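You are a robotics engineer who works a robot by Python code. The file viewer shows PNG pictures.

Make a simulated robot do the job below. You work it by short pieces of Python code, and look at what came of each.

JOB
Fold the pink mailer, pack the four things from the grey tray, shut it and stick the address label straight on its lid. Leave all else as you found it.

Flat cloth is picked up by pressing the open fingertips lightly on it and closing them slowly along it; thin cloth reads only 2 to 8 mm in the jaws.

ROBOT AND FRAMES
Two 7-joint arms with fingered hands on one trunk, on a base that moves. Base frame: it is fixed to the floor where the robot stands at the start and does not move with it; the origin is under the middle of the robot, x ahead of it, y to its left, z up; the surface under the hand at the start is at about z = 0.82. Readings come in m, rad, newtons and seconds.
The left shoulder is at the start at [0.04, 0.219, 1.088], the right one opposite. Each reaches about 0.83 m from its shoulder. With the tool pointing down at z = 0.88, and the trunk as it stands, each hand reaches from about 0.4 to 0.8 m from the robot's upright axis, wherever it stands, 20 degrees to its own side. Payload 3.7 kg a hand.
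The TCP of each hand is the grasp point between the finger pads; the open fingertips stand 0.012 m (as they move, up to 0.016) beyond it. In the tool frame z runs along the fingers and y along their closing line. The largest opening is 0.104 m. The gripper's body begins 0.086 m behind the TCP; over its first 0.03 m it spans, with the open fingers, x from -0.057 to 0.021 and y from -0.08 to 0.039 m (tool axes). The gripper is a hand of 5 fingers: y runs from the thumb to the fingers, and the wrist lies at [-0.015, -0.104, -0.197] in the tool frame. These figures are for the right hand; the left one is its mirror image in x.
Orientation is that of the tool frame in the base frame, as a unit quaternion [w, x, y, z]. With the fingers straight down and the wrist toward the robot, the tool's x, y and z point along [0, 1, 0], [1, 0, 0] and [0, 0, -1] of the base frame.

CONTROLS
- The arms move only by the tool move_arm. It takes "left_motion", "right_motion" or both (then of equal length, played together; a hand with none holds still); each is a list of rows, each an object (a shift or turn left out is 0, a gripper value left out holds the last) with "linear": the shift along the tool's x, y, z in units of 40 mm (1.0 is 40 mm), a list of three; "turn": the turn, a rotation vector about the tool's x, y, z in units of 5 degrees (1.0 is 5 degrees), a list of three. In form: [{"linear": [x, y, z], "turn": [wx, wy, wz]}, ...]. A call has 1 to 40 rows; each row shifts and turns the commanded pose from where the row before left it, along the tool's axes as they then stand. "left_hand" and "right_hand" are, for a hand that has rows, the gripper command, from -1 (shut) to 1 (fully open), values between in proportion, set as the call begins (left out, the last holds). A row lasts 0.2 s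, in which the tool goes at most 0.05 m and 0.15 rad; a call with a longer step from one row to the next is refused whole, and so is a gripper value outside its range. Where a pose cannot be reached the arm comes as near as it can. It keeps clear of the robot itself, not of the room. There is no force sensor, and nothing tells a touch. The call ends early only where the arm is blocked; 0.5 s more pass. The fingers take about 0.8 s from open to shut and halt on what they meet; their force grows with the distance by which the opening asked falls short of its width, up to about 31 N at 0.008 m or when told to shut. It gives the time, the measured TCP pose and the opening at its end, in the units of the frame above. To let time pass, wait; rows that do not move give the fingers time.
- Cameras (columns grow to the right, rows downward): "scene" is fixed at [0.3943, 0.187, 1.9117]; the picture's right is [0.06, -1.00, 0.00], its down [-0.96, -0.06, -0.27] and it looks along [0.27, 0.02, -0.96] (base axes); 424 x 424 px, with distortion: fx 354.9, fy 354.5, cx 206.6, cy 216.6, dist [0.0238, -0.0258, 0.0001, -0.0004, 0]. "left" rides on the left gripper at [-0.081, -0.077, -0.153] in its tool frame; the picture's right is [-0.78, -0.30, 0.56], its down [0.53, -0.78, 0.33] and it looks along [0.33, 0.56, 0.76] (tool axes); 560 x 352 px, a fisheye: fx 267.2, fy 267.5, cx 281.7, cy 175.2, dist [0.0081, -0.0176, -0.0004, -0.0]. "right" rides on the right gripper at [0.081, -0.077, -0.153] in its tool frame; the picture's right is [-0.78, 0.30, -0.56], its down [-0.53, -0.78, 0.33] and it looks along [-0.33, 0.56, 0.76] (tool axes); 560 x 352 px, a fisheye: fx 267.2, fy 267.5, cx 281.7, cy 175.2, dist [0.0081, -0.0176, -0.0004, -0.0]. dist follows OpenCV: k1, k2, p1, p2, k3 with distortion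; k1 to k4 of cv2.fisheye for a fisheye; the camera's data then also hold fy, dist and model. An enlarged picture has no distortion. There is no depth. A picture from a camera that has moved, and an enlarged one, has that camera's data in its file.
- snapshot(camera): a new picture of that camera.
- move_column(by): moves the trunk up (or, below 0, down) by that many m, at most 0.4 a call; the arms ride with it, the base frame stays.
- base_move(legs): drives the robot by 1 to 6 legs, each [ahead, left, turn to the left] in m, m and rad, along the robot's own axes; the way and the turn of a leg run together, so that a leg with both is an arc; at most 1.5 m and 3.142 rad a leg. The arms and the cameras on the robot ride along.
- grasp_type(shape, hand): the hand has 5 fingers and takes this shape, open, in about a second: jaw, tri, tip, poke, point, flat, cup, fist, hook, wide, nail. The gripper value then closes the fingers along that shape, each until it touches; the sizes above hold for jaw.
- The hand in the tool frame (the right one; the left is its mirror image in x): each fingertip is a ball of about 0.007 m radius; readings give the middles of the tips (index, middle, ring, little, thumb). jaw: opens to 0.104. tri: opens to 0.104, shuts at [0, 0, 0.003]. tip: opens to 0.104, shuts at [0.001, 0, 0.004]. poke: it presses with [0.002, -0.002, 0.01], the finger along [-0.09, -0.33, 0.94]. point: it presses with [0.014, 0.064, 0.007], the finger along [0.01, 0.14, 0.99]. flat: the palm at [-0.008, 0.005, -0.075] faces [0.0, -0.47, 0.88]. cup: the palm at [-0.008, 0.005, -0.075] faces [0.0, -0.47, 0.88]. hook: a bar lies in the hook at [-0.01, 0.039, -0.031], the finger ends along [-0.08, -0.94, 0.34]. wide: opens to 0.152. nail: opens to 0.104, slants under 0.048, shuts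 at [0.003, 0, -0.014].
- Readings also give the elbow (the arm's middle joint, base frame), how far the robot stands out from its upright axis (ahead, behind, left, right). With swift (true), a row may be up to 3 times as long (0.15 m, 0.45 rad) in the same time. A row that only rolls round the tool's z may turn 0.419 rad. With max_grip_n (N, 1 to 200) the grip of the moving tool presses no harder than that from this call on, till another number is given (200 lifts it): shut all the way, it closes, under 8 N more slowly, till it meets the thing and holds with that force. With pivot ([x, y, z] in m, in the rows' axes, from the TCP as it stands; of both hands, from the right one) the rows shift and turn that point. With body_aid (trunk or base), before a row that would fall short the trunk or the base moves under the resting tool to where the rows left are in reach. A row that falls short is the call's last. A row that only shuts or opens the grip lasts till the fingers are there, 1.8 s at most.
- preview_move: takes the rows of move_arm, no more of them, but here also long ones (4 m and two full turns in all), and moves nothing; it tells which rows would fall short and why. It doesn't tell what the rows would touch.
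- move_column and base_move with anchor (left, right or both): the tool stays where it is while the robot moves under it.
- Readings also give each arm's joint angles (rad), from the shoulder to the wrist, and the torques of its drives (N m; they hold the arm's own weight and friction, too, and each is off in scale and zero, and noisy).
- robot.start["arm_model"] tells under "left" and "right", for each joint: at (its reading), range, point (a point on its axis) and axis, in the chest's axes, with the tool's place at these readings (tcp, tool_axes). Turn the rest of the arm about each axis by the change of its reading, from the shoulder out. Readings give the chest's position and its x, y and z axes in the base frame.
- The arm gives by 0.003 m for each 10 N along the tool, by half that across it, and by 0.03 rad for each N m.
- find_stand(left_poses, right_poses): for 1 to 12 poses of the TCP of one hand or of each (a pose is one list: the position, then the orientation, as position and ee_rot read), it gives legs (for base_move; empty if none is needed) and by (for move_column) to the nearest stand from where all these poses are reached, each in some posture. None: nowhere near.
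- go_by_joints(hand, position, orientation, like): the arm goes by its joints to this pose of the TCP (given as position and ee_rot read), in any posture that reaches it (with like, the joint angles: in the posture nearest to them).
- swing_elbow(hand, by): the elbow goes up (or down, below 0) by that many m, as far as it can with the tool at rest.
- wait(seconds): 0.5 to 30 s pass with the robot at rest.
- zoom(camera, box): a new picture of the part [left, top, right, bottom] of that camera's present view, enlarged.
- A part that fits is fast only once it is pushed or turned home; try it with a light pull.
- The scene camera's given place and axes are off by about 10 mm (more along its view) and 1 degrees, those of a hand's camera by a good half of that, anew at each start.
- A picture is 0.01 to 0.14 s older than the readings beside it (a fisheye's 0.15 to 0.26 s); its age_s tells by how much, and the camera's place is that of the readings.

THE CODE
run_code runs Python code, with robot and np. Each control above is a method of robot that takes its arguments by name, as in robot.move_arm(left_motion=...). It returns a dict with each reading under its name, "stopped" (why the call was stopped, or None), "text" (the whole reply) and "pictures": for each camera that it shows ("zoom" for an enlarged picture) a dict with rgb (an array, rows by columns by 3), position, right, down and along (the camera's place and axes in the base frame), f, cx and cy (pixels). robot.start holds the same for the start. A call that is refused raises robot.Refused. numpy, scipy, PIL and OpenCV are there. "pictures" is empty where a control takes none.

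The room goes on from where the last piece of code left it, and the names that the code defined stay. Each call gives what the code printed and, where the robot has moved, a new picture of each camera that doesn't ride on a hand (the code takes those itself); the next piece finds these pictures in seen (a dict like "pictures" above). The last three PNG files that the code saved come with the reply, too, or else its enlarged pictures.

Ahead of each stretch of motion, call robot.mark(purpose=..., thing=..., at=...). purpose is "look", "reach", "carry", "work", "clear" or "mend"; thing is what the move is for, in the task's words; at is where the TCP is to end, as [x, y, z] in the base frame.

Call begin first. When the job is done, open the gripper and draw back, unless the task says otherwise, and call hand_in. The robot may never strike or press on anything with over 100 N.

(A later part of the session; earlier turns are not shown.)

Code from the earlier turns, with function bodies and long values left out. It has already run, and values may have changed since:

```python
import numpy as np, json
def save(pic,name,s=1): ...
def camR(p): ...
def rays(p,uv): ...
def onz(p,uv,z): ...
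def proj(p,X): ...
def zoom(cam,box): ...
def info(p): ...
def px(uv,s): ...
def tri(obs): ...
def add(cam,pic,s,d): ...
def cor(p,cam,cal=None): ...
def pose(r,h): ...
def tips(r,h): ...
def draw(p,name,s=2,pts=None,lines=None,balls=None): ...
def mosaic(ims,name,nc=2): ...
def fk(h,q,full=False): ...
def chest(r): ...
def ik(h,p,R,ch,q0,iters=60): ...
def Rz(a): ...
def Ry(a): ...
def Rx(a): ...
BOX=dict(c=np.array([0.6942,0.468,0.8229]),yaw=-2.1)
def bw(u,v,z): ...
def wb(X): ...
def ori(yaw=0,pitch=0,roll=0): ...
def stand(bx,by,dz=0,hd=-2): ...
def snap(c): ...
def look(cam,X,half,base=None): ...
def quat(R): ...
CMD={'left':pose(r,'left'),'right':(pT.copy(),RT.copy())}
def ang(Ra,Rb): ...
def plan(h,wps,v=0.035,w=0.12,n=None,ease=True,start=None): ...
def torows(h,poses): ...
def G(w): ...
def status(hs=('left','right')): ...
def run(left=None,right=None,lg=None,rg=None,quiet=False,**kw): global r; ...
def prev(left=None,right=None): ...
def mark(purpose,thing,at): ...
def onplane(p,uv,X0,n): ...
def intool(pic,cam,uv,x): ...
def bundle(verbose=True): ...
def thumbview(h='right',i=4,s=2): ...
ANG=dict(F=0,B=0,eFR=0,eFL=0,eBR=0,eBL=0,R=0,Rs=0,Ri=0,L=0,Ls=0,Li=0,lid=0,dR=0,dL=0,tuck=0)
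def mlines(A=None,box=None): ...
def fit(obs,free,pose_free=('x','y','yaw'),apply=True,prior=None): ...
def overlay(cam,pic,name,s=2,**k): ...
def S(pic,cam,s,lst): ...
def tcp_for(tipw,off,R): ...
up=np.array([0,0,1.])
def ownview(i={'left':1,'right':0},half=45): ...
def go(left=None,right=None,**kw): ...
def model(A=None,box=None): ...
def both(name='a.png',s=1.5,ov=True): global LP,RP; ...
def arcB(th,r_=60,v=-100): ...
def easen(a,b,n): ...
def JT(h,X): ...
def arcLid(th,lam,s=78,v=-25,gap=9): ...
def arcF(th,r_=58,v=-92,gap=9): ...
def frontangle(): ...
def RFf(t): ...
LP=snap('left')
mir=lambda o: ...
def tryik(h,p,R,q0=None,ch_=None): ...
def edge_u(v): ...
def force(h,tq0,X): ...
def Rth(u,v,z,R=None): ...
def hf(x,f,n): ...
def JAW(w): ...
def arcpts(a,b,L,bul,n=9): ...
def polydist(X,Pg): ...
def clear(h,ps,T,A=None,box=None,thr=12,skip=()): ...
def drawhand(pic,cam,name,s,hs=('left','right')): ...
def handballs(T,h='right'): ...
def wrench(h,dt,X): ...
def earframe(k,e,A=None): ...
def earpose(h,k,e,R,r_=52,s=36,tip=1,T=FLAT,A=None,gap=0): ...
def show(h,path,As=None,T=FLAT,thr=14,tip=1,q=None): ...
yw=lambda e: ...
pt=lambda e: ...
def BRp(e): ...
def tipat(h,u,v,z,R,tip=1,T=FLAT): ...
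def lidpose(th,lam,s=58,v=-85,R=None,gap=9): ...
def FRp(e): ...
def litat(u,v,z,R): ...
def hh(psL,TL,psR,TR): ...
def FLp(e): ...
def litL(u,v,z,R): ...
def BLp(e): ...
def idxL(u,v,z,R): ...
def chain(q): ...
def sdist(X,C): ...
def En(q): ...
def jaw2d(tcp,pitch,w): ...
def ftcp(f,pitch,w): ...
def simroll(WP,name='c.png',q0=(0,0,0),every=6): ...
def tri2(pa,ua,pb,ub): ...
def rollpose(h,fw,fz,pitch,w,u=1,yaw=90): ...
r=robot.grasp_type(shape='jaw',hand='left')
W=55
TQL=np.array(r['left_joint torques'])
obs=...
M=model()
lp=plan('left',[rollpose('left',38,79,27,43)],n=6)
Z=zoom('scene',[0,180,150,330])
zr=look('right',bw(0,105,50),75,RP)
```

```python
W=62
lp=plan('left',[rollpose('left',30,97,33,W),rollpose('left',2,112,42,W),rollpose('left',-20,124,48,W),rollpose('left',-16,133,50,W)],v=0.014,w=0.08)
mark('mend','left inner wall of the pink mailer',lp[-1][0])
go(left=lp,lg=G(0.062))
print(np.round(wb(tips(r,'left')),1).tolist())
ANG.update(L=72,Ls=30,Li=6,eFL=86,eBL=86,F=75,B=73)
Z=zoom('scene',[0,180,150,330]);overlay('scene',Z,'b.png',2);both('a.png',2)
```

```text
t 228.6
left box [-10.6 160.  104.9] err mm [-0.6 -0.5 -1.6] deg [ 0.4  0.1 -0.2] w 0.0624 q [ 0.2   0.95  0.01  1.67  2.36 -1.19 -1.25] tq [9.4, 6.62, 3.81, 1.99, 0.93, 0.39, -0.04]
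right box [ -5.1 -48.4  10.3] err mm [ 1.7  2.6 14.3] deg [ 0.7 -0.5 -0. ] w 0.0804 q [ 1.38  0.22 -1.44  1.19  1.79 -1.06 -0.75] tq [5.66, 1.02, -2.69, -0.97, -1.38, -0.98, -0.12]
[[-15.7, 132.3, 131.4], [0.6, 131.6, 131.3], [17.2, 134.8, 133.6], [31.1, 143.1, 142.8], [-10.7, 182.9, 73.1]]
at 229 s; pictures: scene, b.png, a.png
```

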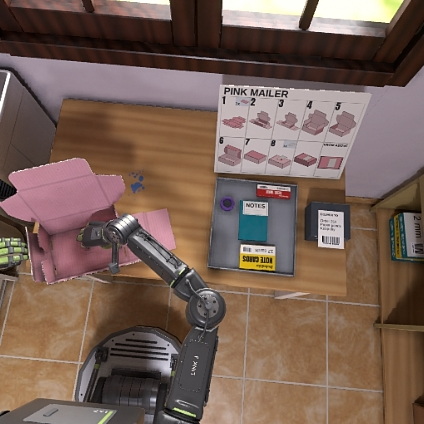

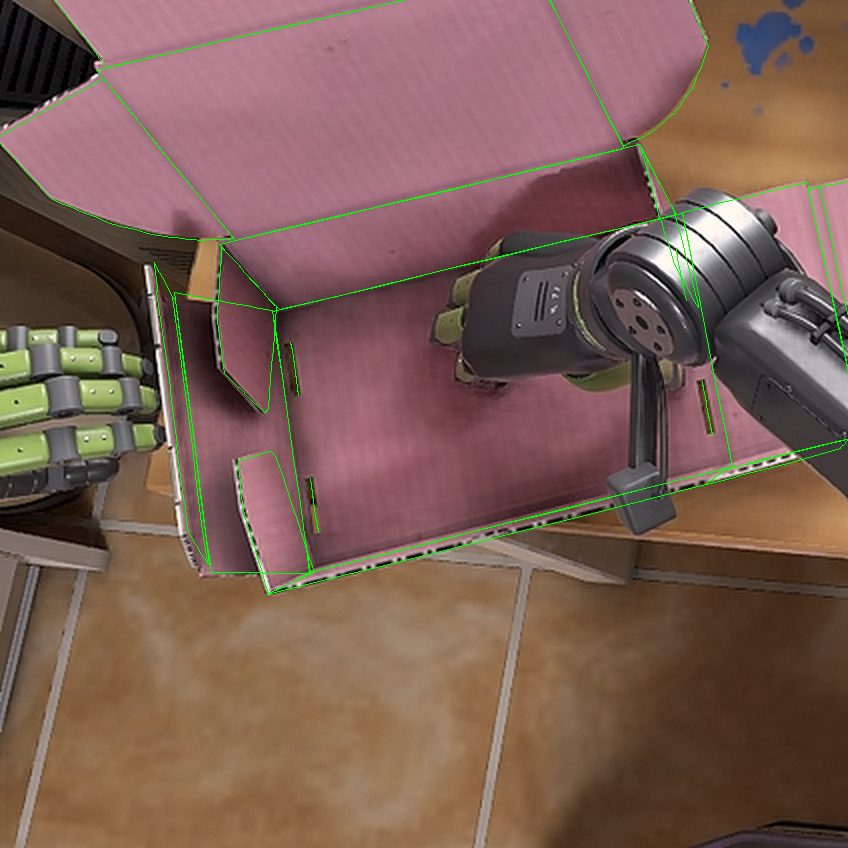

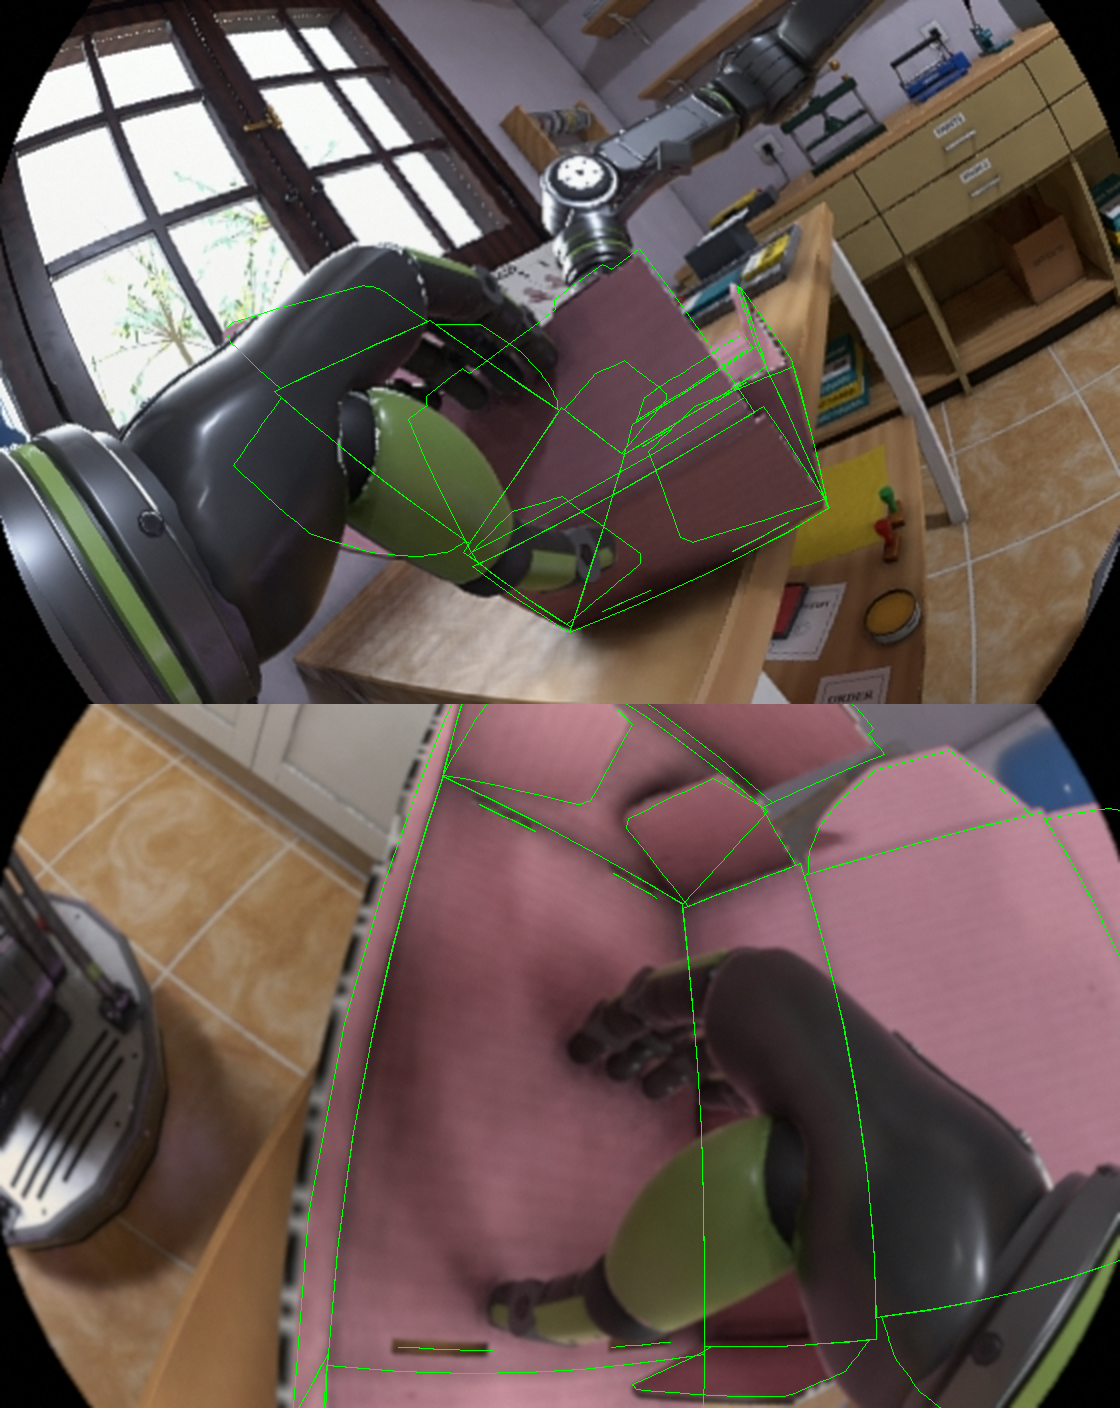

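```python
lp=plan('left',[rollpose('left',7,128,48,W),rollpose('left',25,117,44,W),rollpose('left',35,101,37,W),rollpose('left',36,85,31,W)],v=0.014,w=0.07)
mark('work','left inner wall of the pink mailer',lp[-1][0])
go(left=lp)
print(np.round(wb(tips(r,'left')),1).tolist());print(wrench('left',np.array(r['left_joint torques'])-TQL,tips(r,'left')[1]))
ANG.update(L=78,Ls=50,Li=50,eFL=86,eBL=86,F=74,B=73.5)
Z=zoom('scene',[0,180,150,330]);overlay('scene',Z,'b.png',2);both('a.png',2)
zr=look('right',bw(0,105,50),75,RP);draw(zr,'c.png',1.5)
```

```text
t 230.7
left box [-12.4 111.8  73.3] err mm [-2.4 -3.8  4.4] deg [-0.2 -0.8 -0. ] w 0.067 q [ 0.44  1.   -0.3   1.78  2.05 -1.09 -1.  ] tq [4.4, 6.34, 1.75, 0.19, -1.22, -0.51, -0.25]
right box [ -5.4 -48.4  10.3] err mm [ 1.4  2.6 14.3] deg [ 0.6 -0.6 -0. ] w 0.0804 q [ 1.38  0.21 -1.44  1.19  1.79 -1.06 -0.75] tq [6.04, 0.85, -2.58, -0.81, -1.18, -1.2, -0.07]
[[-18.2, 76.2, 90.8], [-1.1, 72.6, 92.6], [15.4, 79.0, 93.1], [29.0, 84.1, 104.6], [-12.3, 143.4, 50.2]]
[ 2.23  3.57 -8.79 -0.29  0.02 -0.32]
at 231 s; pictures: scene, b.png, a.png, c.png
```

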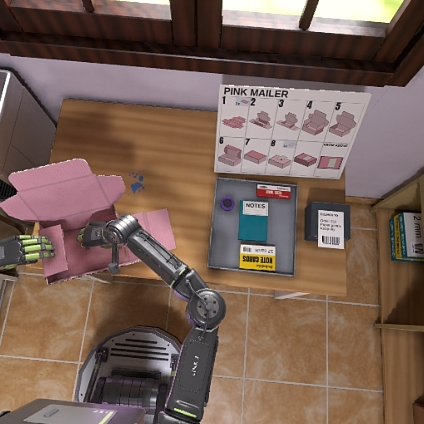

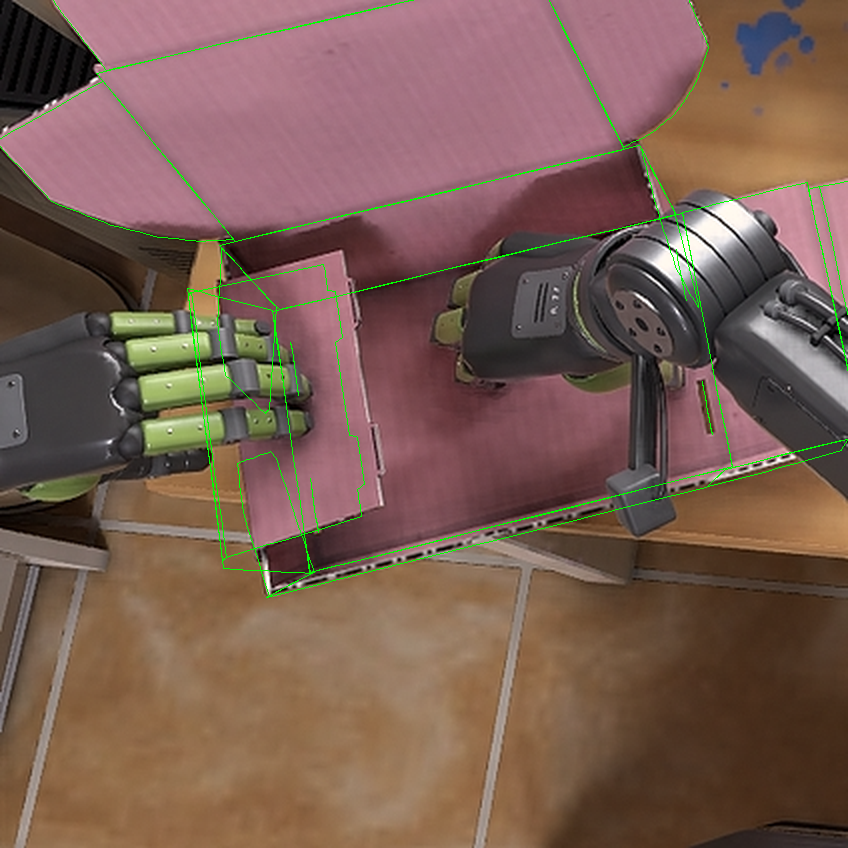

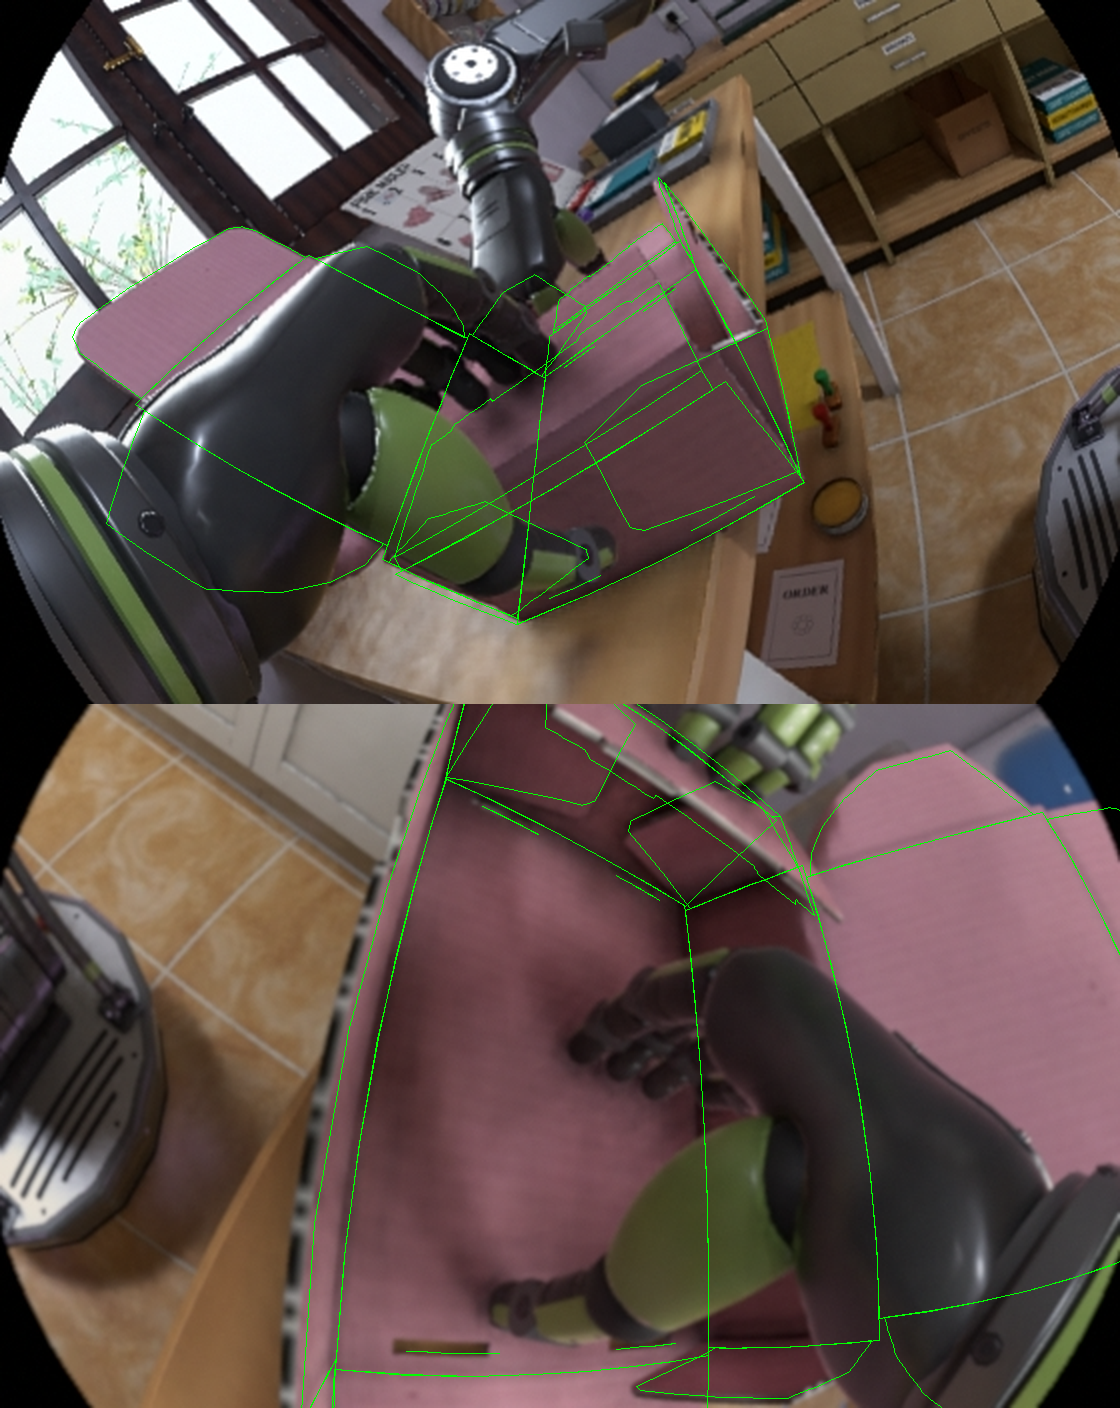

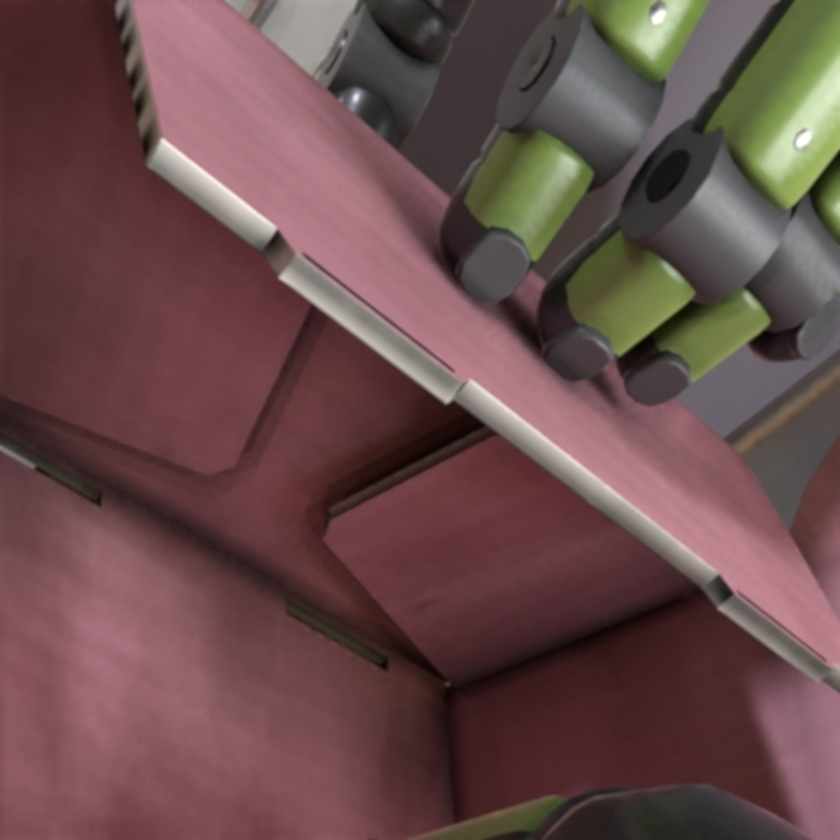

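```python
zl=look('left',bw(-72,112,72),32,LP);draw(zl,'a.png',1.6)
zs=zoom('scene',[30,260,66,296]);draw(zs,'b.png',2)
zs2=zoom('scene',[22,208,58,244]);draw(zs2,'c.png',2)
```

```text
at 231 s; pictures: a.png, b.png, c.png
```

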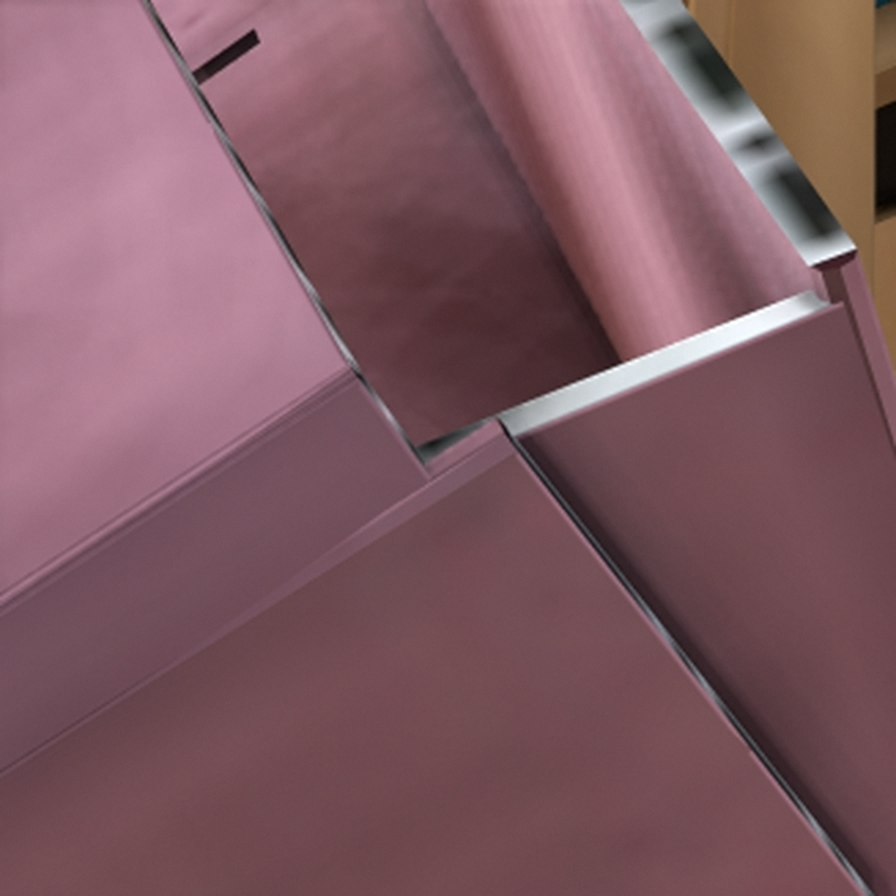

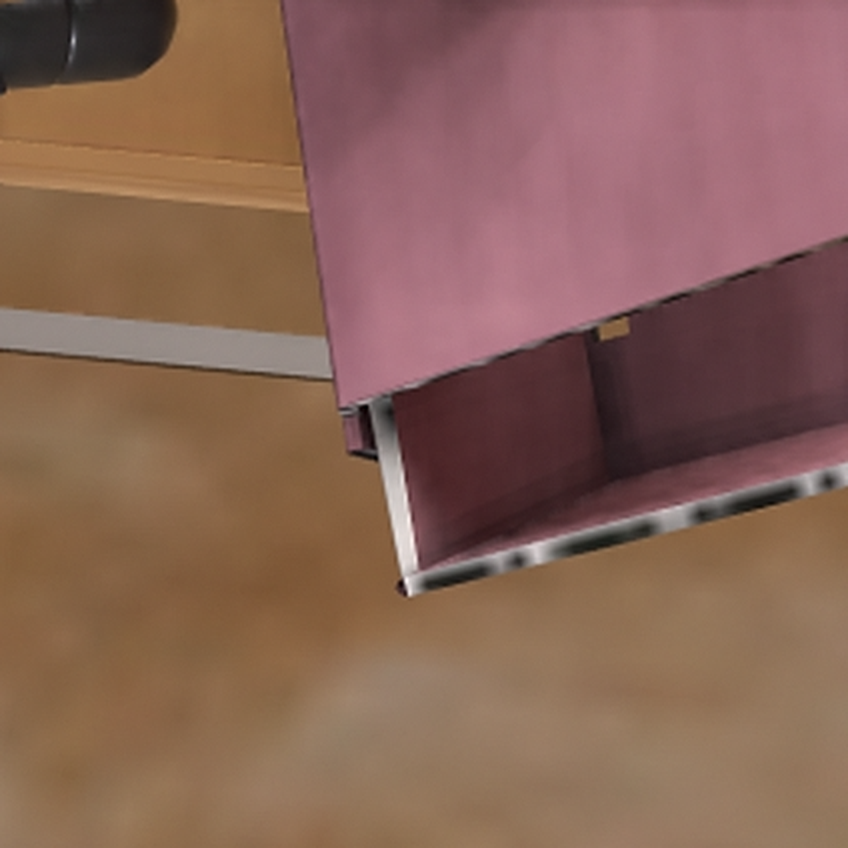

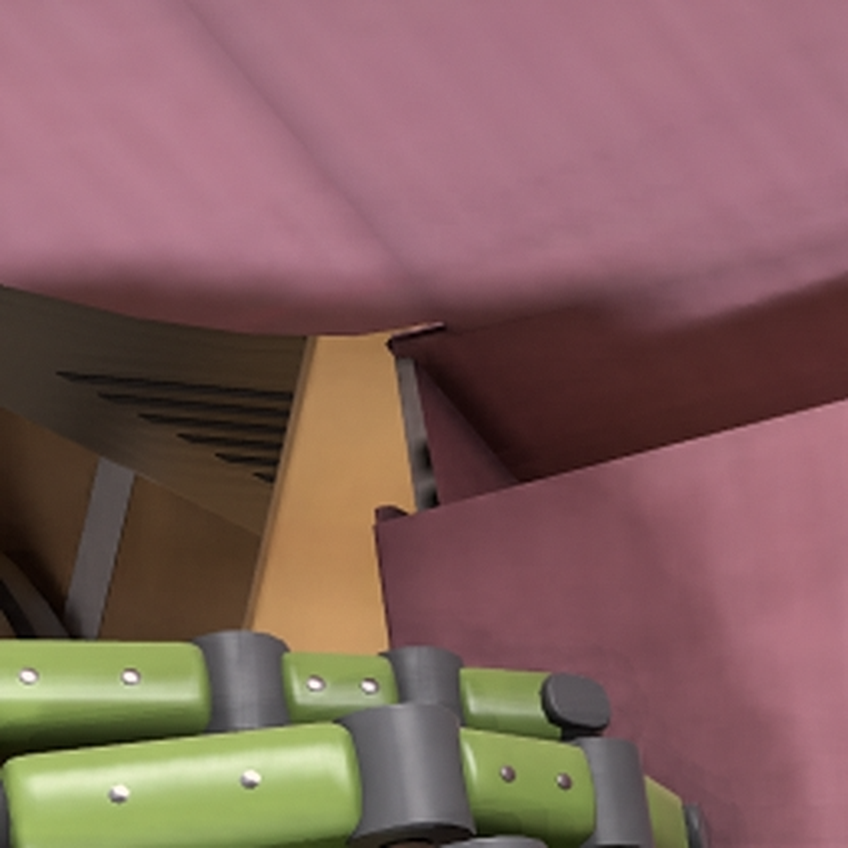

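```python
def onu(pic,cam,uv,s,u):
    p=cor(pic,cam);d=rays(p,px(uv,s))[0];o=p['position'];n=Rz(BOX['yaw'])[:,0];t=(bw(u,0,0)-o)@n/(d@n);return np.round(wb(o+t*d),1)
def onv(pic,cam,uv,s,v):
    p=cor(pic,cam);d=rays(p,px(uv,s))[0];o=p['position'];n=Rz(BOX['yaw'])[:,1];t=(bw(0,v,0)-o)@n/(d@n);return np.round(wb(o+t*d),1)
print('cam',np.round(wb(cor(zl,'left')['position'])))
for nm,uv in(('apex',(352,372)),('root',(430,477)),('wallcorner',(513,450)),('wallcorner in',(497,420))): print(nm,onv(zl,'left',uv,1.6,118))
print('ear top',onv(zl,'left',(520,436),1.6,114),onv(zl,'left',(840,305),1.6,114),'F top',onv(zl,'left',(857,252),1.6,114))
print('outer bottom front',onv(LP,'left',(803,482),2,118),'rear',onv(LP,'left',(519,622),2,118))
X,e=tri([(cor(zr,'right'),px((160,140),1.5)),(cor(Z,'scene'),px((382,505),2))]);print('free edge front',np.round(wb(X),1),e)
X,e=tri([(cor(zl,'left'),px((352,372),1.6)),(cor(zs,'scene'),px((338,408),2))]);print('apex front',np.round(wb(X),1),e)
X,e=tri([(cor(zl,'left'),px((513,450),1.6)),(cor(zs,'scene'),px((348,453),2))]);print('outer top front',np.round(wb(X),1),e)
X,e=tri([(cor(zl,'left'),px((857,252),1.6)),(cor(zs,'scene'),px((409,597),2))]);print('F top',np.round(wb(X),1),e)
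```

```text
cam [-94. 260. 160.]
apex [-72.6 118.   81.4]
root [-72.4 118.   74.3]
wallcorner [-76.3 118.   73. ]
wallcorner in [-76.6 118.   74.9]
ear top [-76.5 114.   71.1] [-92.2 114.   67.7] F top [-94.3 114.   69.6]
outer bottom front [-75.1 118.    1.7] rear [ 71.8 118.    2.1]
free edge front [-70.6  42.3  93.7] [0.0027, 0.0027]
apex front [-71.7 114.1  79.4] [0.0004, 0.0004]
outer top front [-75.8 116.6  72.2] [0.0003, 0.0003]
F top [-94.2 113.   69. ] [0.0001, 0.0001]
at 231 s; pictures: none, as the robot has not moved
```

```python
def rollTF(h,f,t,u=1):
    f=np.array(f,float);t=np.array(t,float);d=f-t;w=np.linalg.norm(d)-15;pitch=np.degrees(np.arctan2(d[1],d[0]))+np.degrees(np.arctan2(2,w+15));return rollpose(h,f[0],f[1],pitch,w,u),w
ps,w=rollTF('left',(45,68),(-11,38));print(w)
lp=plan('left',[ps],n=6)
mark('work','left inner wall of the pink mailer',lp[-1][0])
go(left=lp,lg=G(w/1000))
def rep(h='left',tq=None):
    T=wb(tips(r,h));T[:,1]=117-T[:,1]*(1 if h=='left' else -1);print('tips u,w,z',np.round(T,1).tolist());print('wrench',wrench(h,np.array(r[h+'_joint torques'])-(TQL if tq is None else tq),tips(r,h)[1]))
rep()
ANG.update(L=90,Ls=25,Li=75,eFL=90,eBL=90)
Z=zoom('scene',[0,180,150,330]);overlay('scene',Z,'b.png',2);both('a.png',1.5)
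zl=look('left',bw(-72,112,72),32,LP);draw(zl,'c.png',1.6)
```

```text
48.52952069707436
t 232.8
left box [-11.1 102.   73.7] err mm [-1.1  1.  17.9] deg [-2.1 -1.6 -0. ] w 0.056 q [ 0.47  0.97 -0.32  1.77  2.02 -1.07 -0.99] tq [-3.97, 4.78, -4.25, -0.84, -3.66, -2.01, -0.54]
right box [ -5.9 -47.8  10.6] err mm [ 0.9  3.2 14.6] deg [ 0.6 -0.8 -0.2] w 0.0809 q [ 1.38  0.22 -1.44  1.19  1.79 -1.06 -0.75] tq [6.42, 0.04, -2.26, -0.31, -0.82, -1.42, -0.01]
tips u,w,z [[-18.1, 44.8, 88.2], [-0.4, 48.0, 90.0], [16.7, 41.6, 91.7], [31.1, 37.4, 102.4], [-9.6, -16.1, 49.9]]
wrench [ -4.56   0.21 -27.39  -1.15  -1.     1.38]
at 233 s; pictures: scene, b.png, a.png, c.png
```

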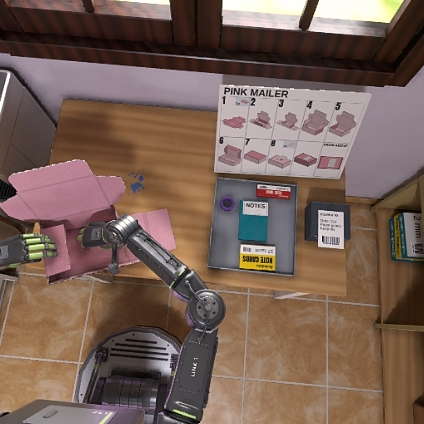

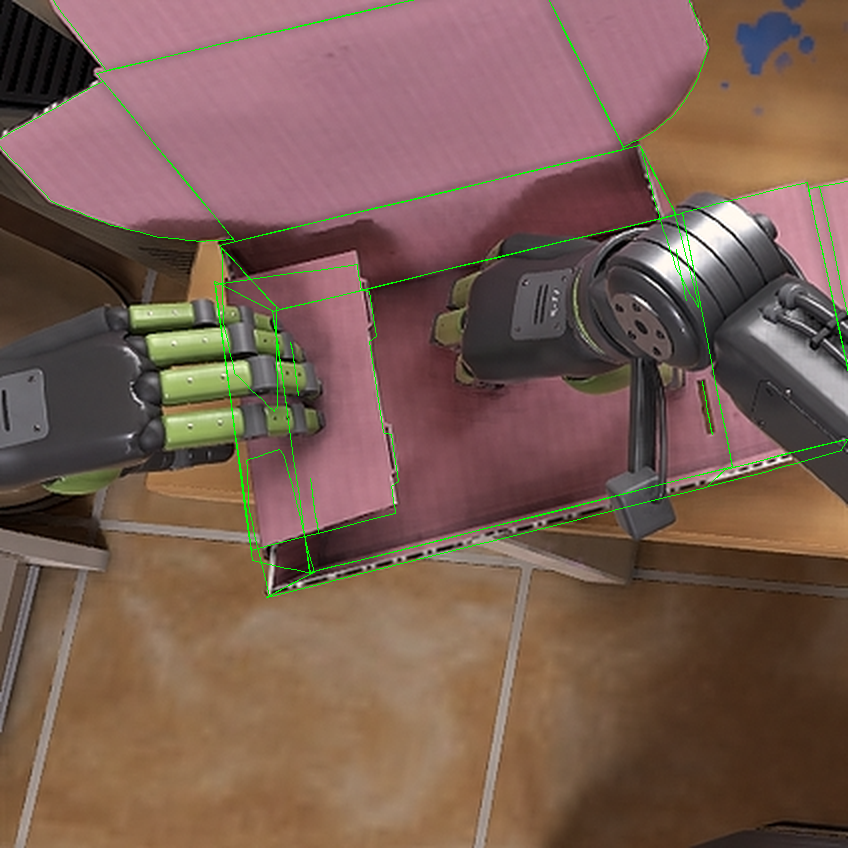

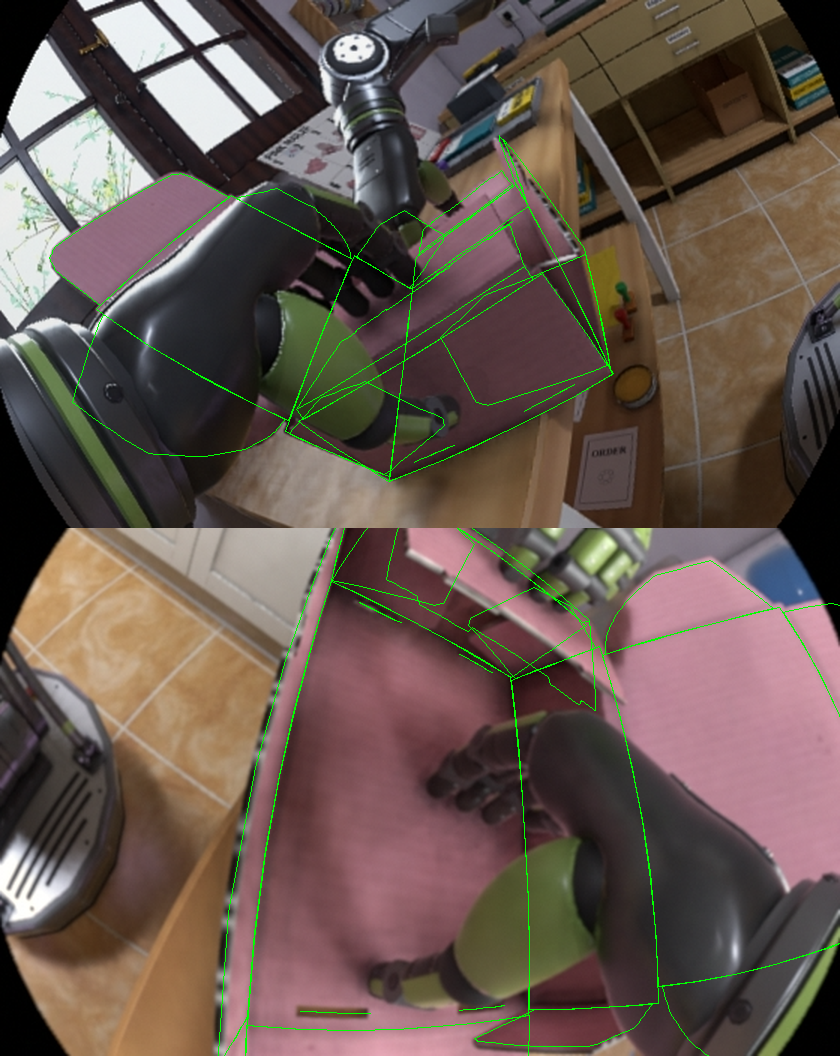

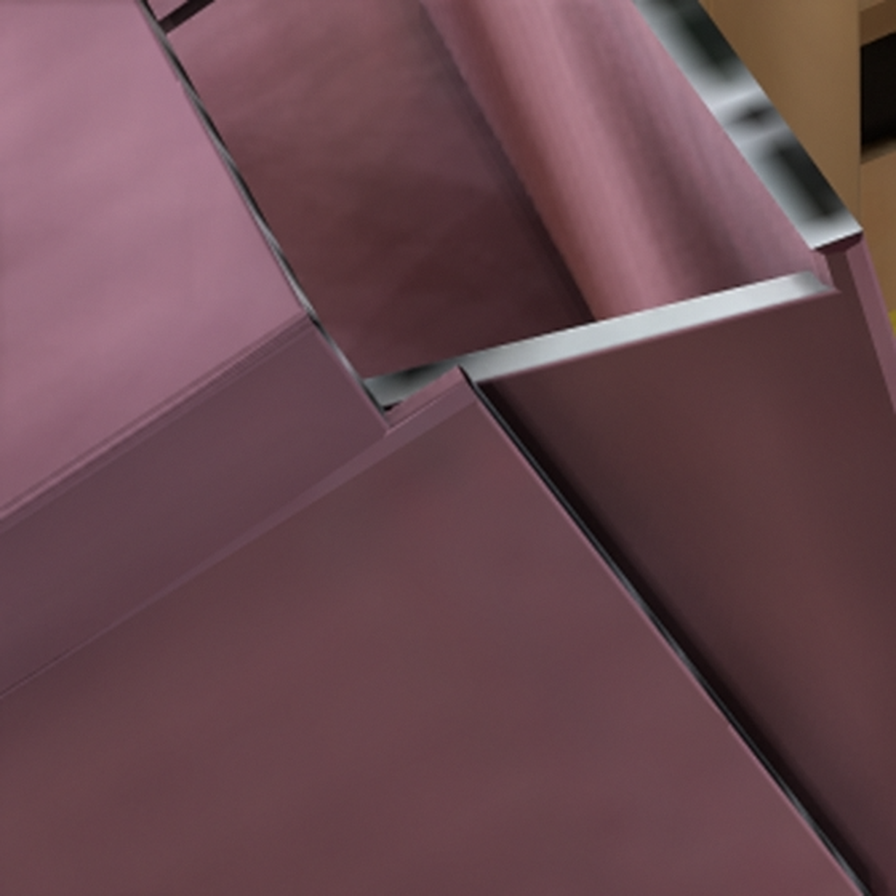

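```python
p0,R0=CMD['left'];lp=plan('left',[(p0+up*0.0035,R0)],n=2)
p1,R1=CMD['right']
rp=plan('right',[(p1+up*0.045,R1),(bw(-40,-85,98),ori(72,0)),(bw(-85,-140,104),ori(72,3))],v=0.035)
show('right',rp,T=JAW(0.08),thr=14)
mark('reach','front right ear of the pink mailer',rp[-1][0])
go(left=lp,right=rp)
r=robot.grasp_type(shape='tip',hand='right')
TIPO=np.array(r['right_fingertips']);print(TIPO);rep()
Z=zoom('scene',[0,170,190,360]);overlay('scene',Z,'b.png',2);both('a.png',2,ov=False)
zr=look('left',pose(r,'right')[0]+up*0.04,45,LP);drawhand(zr,'left','c.png',1.6,hs=('right',))
```

```text
[ 18. -10.   8.] {} base/midT:0 | q [ 1.3   0.19 -1.3   1.15  1.67 -1.17 -0.75] e 0.0 a 0.0 el
[ 18. -10.  39.] {}  | q [ 1.33  0.18 -1.23  1.17  1.65 -1.24 -0.71] e 0.0 a 0.0 el
[  8. -20.  70.] {}  | q [ 1.37  0.23 -1.21  1.24  1.67 -1.28 -0.67] e 0.0 a 0.0 el
[-11. -39.  92.] {}  | q [ 1.39  0.31 -1.2   1.34  1.71 -1.31 -0.63] e 0.0 a 0.0 el
[-29. -60.  98.] {}  | q [ 1.38  0.4  -1.18  1.44  1.74 -1.31 -0.62] e 0.0 a 0.0 el
[-49. -85. 102.] {}  | q [ 1.35  0.51 -1.15  1.53  1.77 -1.32 -0.64] e 0.0 a 0.0 el
[-60. -99. 102.] {}  | q [ 1.34  0.56 -1.13  1.57  1.79 -1.32 -0.65] e 0.0 a 0.0 el
t 235.6
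left box [-10.9  99.3  75.8] err mm [-0.9 -1.8 16.5] deg [-1.8 -1.6 -0.1] w 0.0483 q [ 0.48  0.98 -0.34  1.78  2.03 -1.06 -0.99] tq [-3.32, 5.78, -2.99, -0.84, -3.58, -1.91, -0.37]
right box [ -84.6 -139.3  103.2] err mm [ 0.4  0.7 -0.8] deg [-0.  -0.2  0. ] w 0.0826 q [ 1.48  0.61 -1.35  1.6   1.92 -1.18 -0.68] tq [14.99, 0.44, 6.69, -0.03, 0.4, 0.62, 0.15]
[[-0.0003  0.0555  0.003 ]
 [-0.0098 -0.0037 -0.0436]
 [-0.0248 -0.0068 -0.05  ]
 [-0.0358 -0.0088 -0.0572]
 [ 0.0004 -0.0592  0.0021]]
tips u,w,z [[-17.1, 48.1, 91.1], [0.1, 48.8, 91.2], [17.1, 47.1, 94.5], [31.4, 43.0, 105.3], [-9.5, -6.2, 57.1]]
wrench [ -0.53   1.1  -23.81  -0.3   -0.55   0.77]
at 239 s; pictures: scene, b.png, a.png, c.png
```

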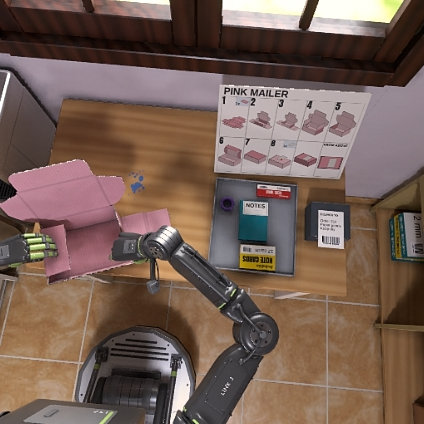

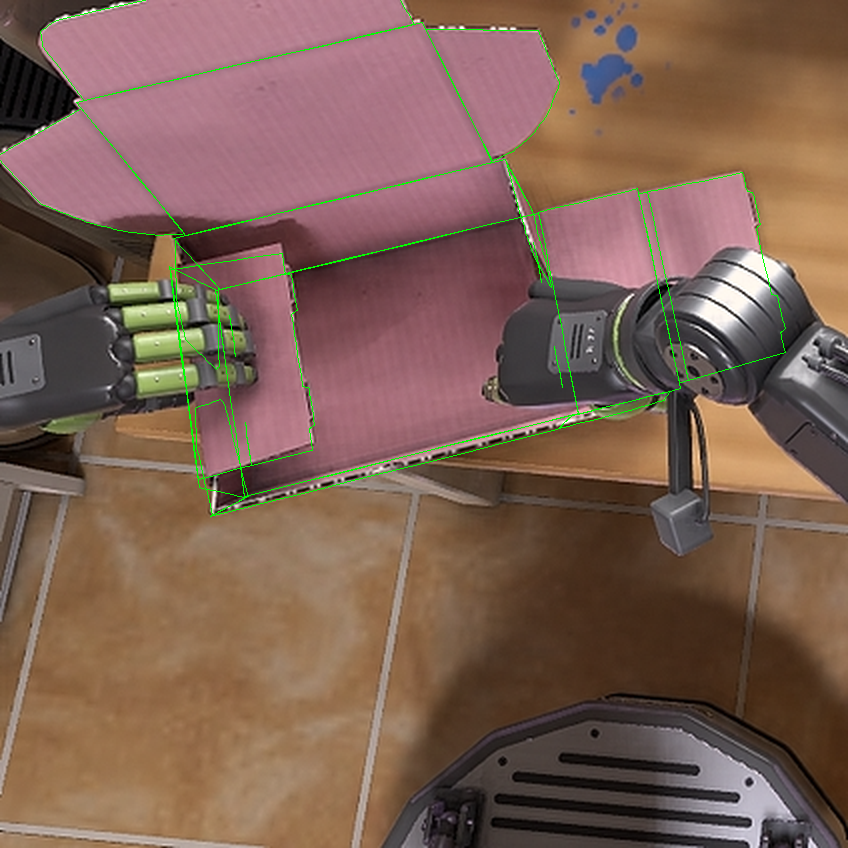

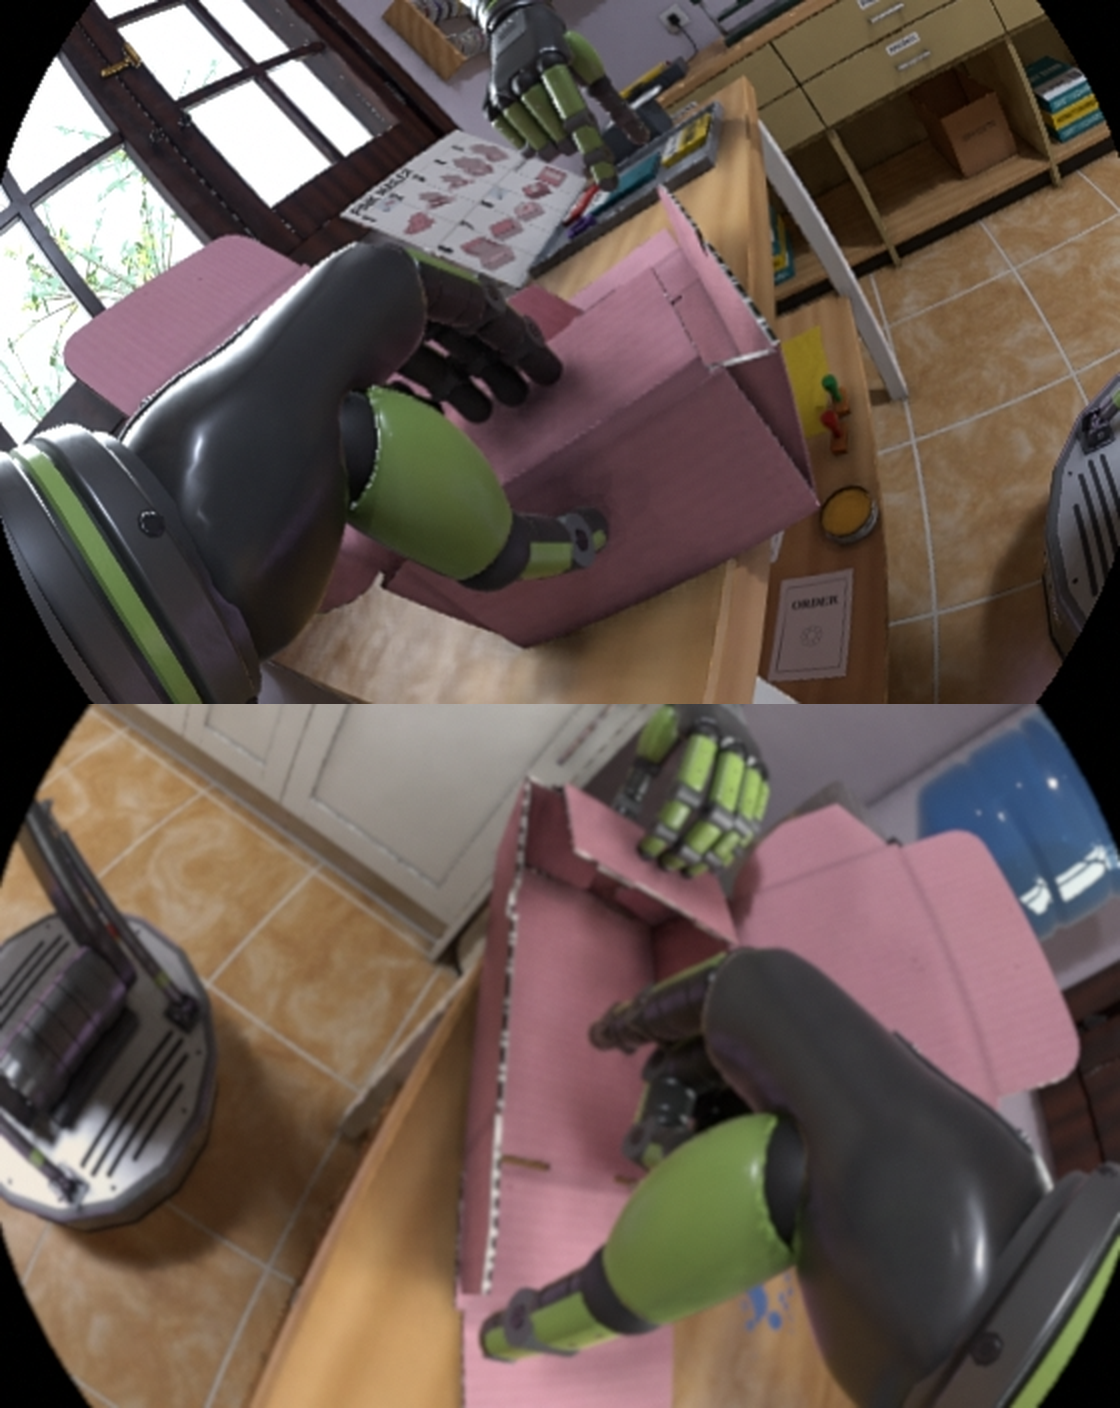

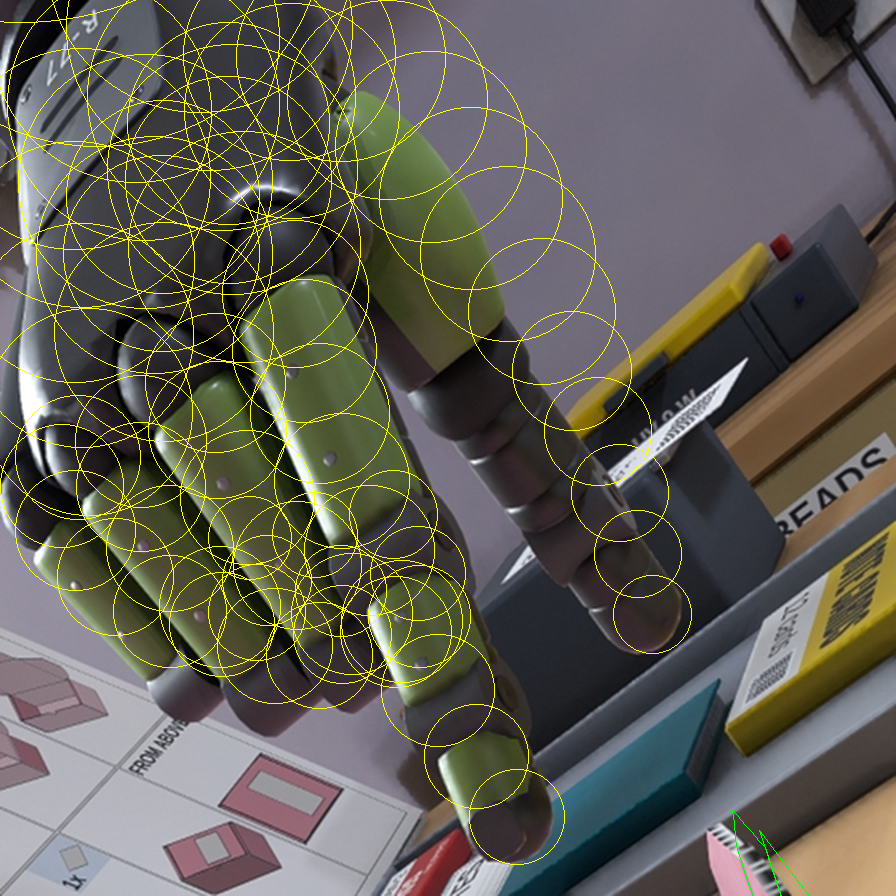

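```python
def TIP(w):
    T=TIPO.copy();k=w/0.104;T[0]=TIPO[0]*k+np.array([0.001,0.007,0.004])*(1-k);T[4]=TIPO[4]*k+np.array([0,-0.007,0.003])*(1-k);return T
TC=TIP(0.0)
ANG.update(L=94,Ls=18,Li=62,eFL=104,eBL=100,F=73.5,B=73.5,eBR=85)
def FRp(e): return earpose('right','eFR',e,ori(np.interp(e,[0,60,110,165],[40,62,80,88]),np.interp(e,[0,90,165],[28,24,8]),np.interp(e,[0,90,165],[0,0,0])),r_=np.interp(e,[0,60,165],[50,50,54]),s=np.interp(e,[0,90,165],[40,36,32]),tip=0,T=TC)
E=[0,20,40,60,80,100,120,140,155,165]
ps=[FRp(e) for e in E];show('right',ps,[{'eFR':e} for e in E],T=TC,tip=0,thr=12)
print(hh(pose(r,'left'),np.array(r['left_fingertips'])*[-1,1,1],ps[-1],TC))
def RS(tilt=3,rot=0,yaw=0):
    z_=np.array([0,np.cos(np.radians(tilt)),-np.sin(np.radians(tilt))]);y_=np.array([1.,0,0]);M=np.c_[np.cross(y_,z_),y_,z_]
    return Rz(BOX['yaw']+yaw)@Ry(rot)@M
for tilt in(0,8):
    R=RS(tilt);p=bw(0,-108,86);print(np.round(wb(p+TIP(0.097)@R.T)).tolist());show('right',[(p,R),(p-up*0.012,R)],[{'eFR':85},{'eFR':85,'F':90,'B':90}],T=TIP(0.085),tip=0,thr=14)
```

```text
[-106. -163.   32.] {'eFR': 0} eFR/idx:0 | q [ 1.03  1.02 -1.29  2.03  1.38 -0.4  -0.15] e 0.0 a 0.0 el
[ -89. -168.   37.] {'eFR': 20} eFR/idx:0 | q [ 0.97  0.93 -1.13  1.87  1.74 -0.59 -0.58] e 0.0 a 0.0 el
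[ -71. -165.   41.] {'eFR': 40} eFR/idx:0 | q [ 0.9   0.77 -0.93  1.71  1.81 -0.85 -0.77] e 0.0 a 0.0 el
[ -53. -155.   45.] {'eFR': 60} eFR/idx:0 | q [ 0.9   0.61 -0.81  1.54  1.8  -1.07 -0.89] e 0.0 a 0.0 el
[ -40. -139.   48.] {'eFR': 80} eFR/idx:0 | q [ 0.95  0.48 -0.77  1.39  1.8  -1.23 -0.99] e 0.0 a 0.0 el
[ -34. -120.   49.] {'eFR': 100} eFR/idx:0 | q [ 1.03  0.39 -0.82  1.26  1.81 -1.34 -1.07] e 0.0 a 0.0 el
[ -34. -100.   48.] {'eFR': 120} eFR/idx:0 | q [ 1.11  0.33 -0.9   1.21  1.81 -1.38 -1.08] e 0.0 a 0.0 el
[-43. -81.  44.] {'eFR': 140} eFR/idx:0 | q [ 1.15  0.31 -0.99  1.24  1.8  -1.37 -1.05] e 0.0 a 0.0 el
[-54. -69.  40.] {'eFR': 155} eFR/idx:0 | q [ 1.18  0.31 -1.06  1.29  1.79 -1.36 -1.02] e 0.0 a 0.0 el
[-63. -64.  37.] {'eFR': 165} eFR/idx:0 F/th:12 | q [ 1.2   0.31 -1.11  1.33  1.79 -1.36 -0.99] e 0.0 a 0.0 el
HH idx/mid:92
[[52.0, -105.0, 86.0], [-4.0, -152.0, 76.0], [-7.0, -158.0, 61.0], [-9.0, -165.0, 50.0], [-56.0, -106.0, 86.0]]
[  47. -105.   86.] {'eFR': 85} eBR/idx:1 eFR/th:4 | q [ 0.66  0.34 -0.57  1.3   2.02 -0.86  0.23] e 0.0 a 0.0 el
[  47. -105.   74.] {'eFR': 85, 'F': 90, 'B': 90} eBR/idx:-2 eFR/th:0 F/th:12 | q [ 0.6   0.23 -0.39  1.27  1.85 -0.98  0.24] e 0.0 a 0.0 el
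[[52.0, -105.0, 85.0], [-4.0, -153.0, 82.0], [-7.0, -161.0, 68.0], [-9.0, -170.0, 59.0], [-56.0, -106.0, 86.0]]
[  47. -105.   85.] {'eFR': 85} eBR/idx:2 eFR/th:5 | q [ 0.75  0.43 -0.71  1.36  1.99 -0.79  0.28] e 0.0 a 0.0 el
[  47. -105.   73.] {'eFR': 85, 'F': 90, 'B': 90} eBR/idx:-1 eFR/th:1 F/th:12 | q [ 0.67  0.32 -0.53  1.33  1.81 -0.91  0.3 ] e 0.0 a 0.0 el
at 239 s; pictures: none, as the robot has not moved
```

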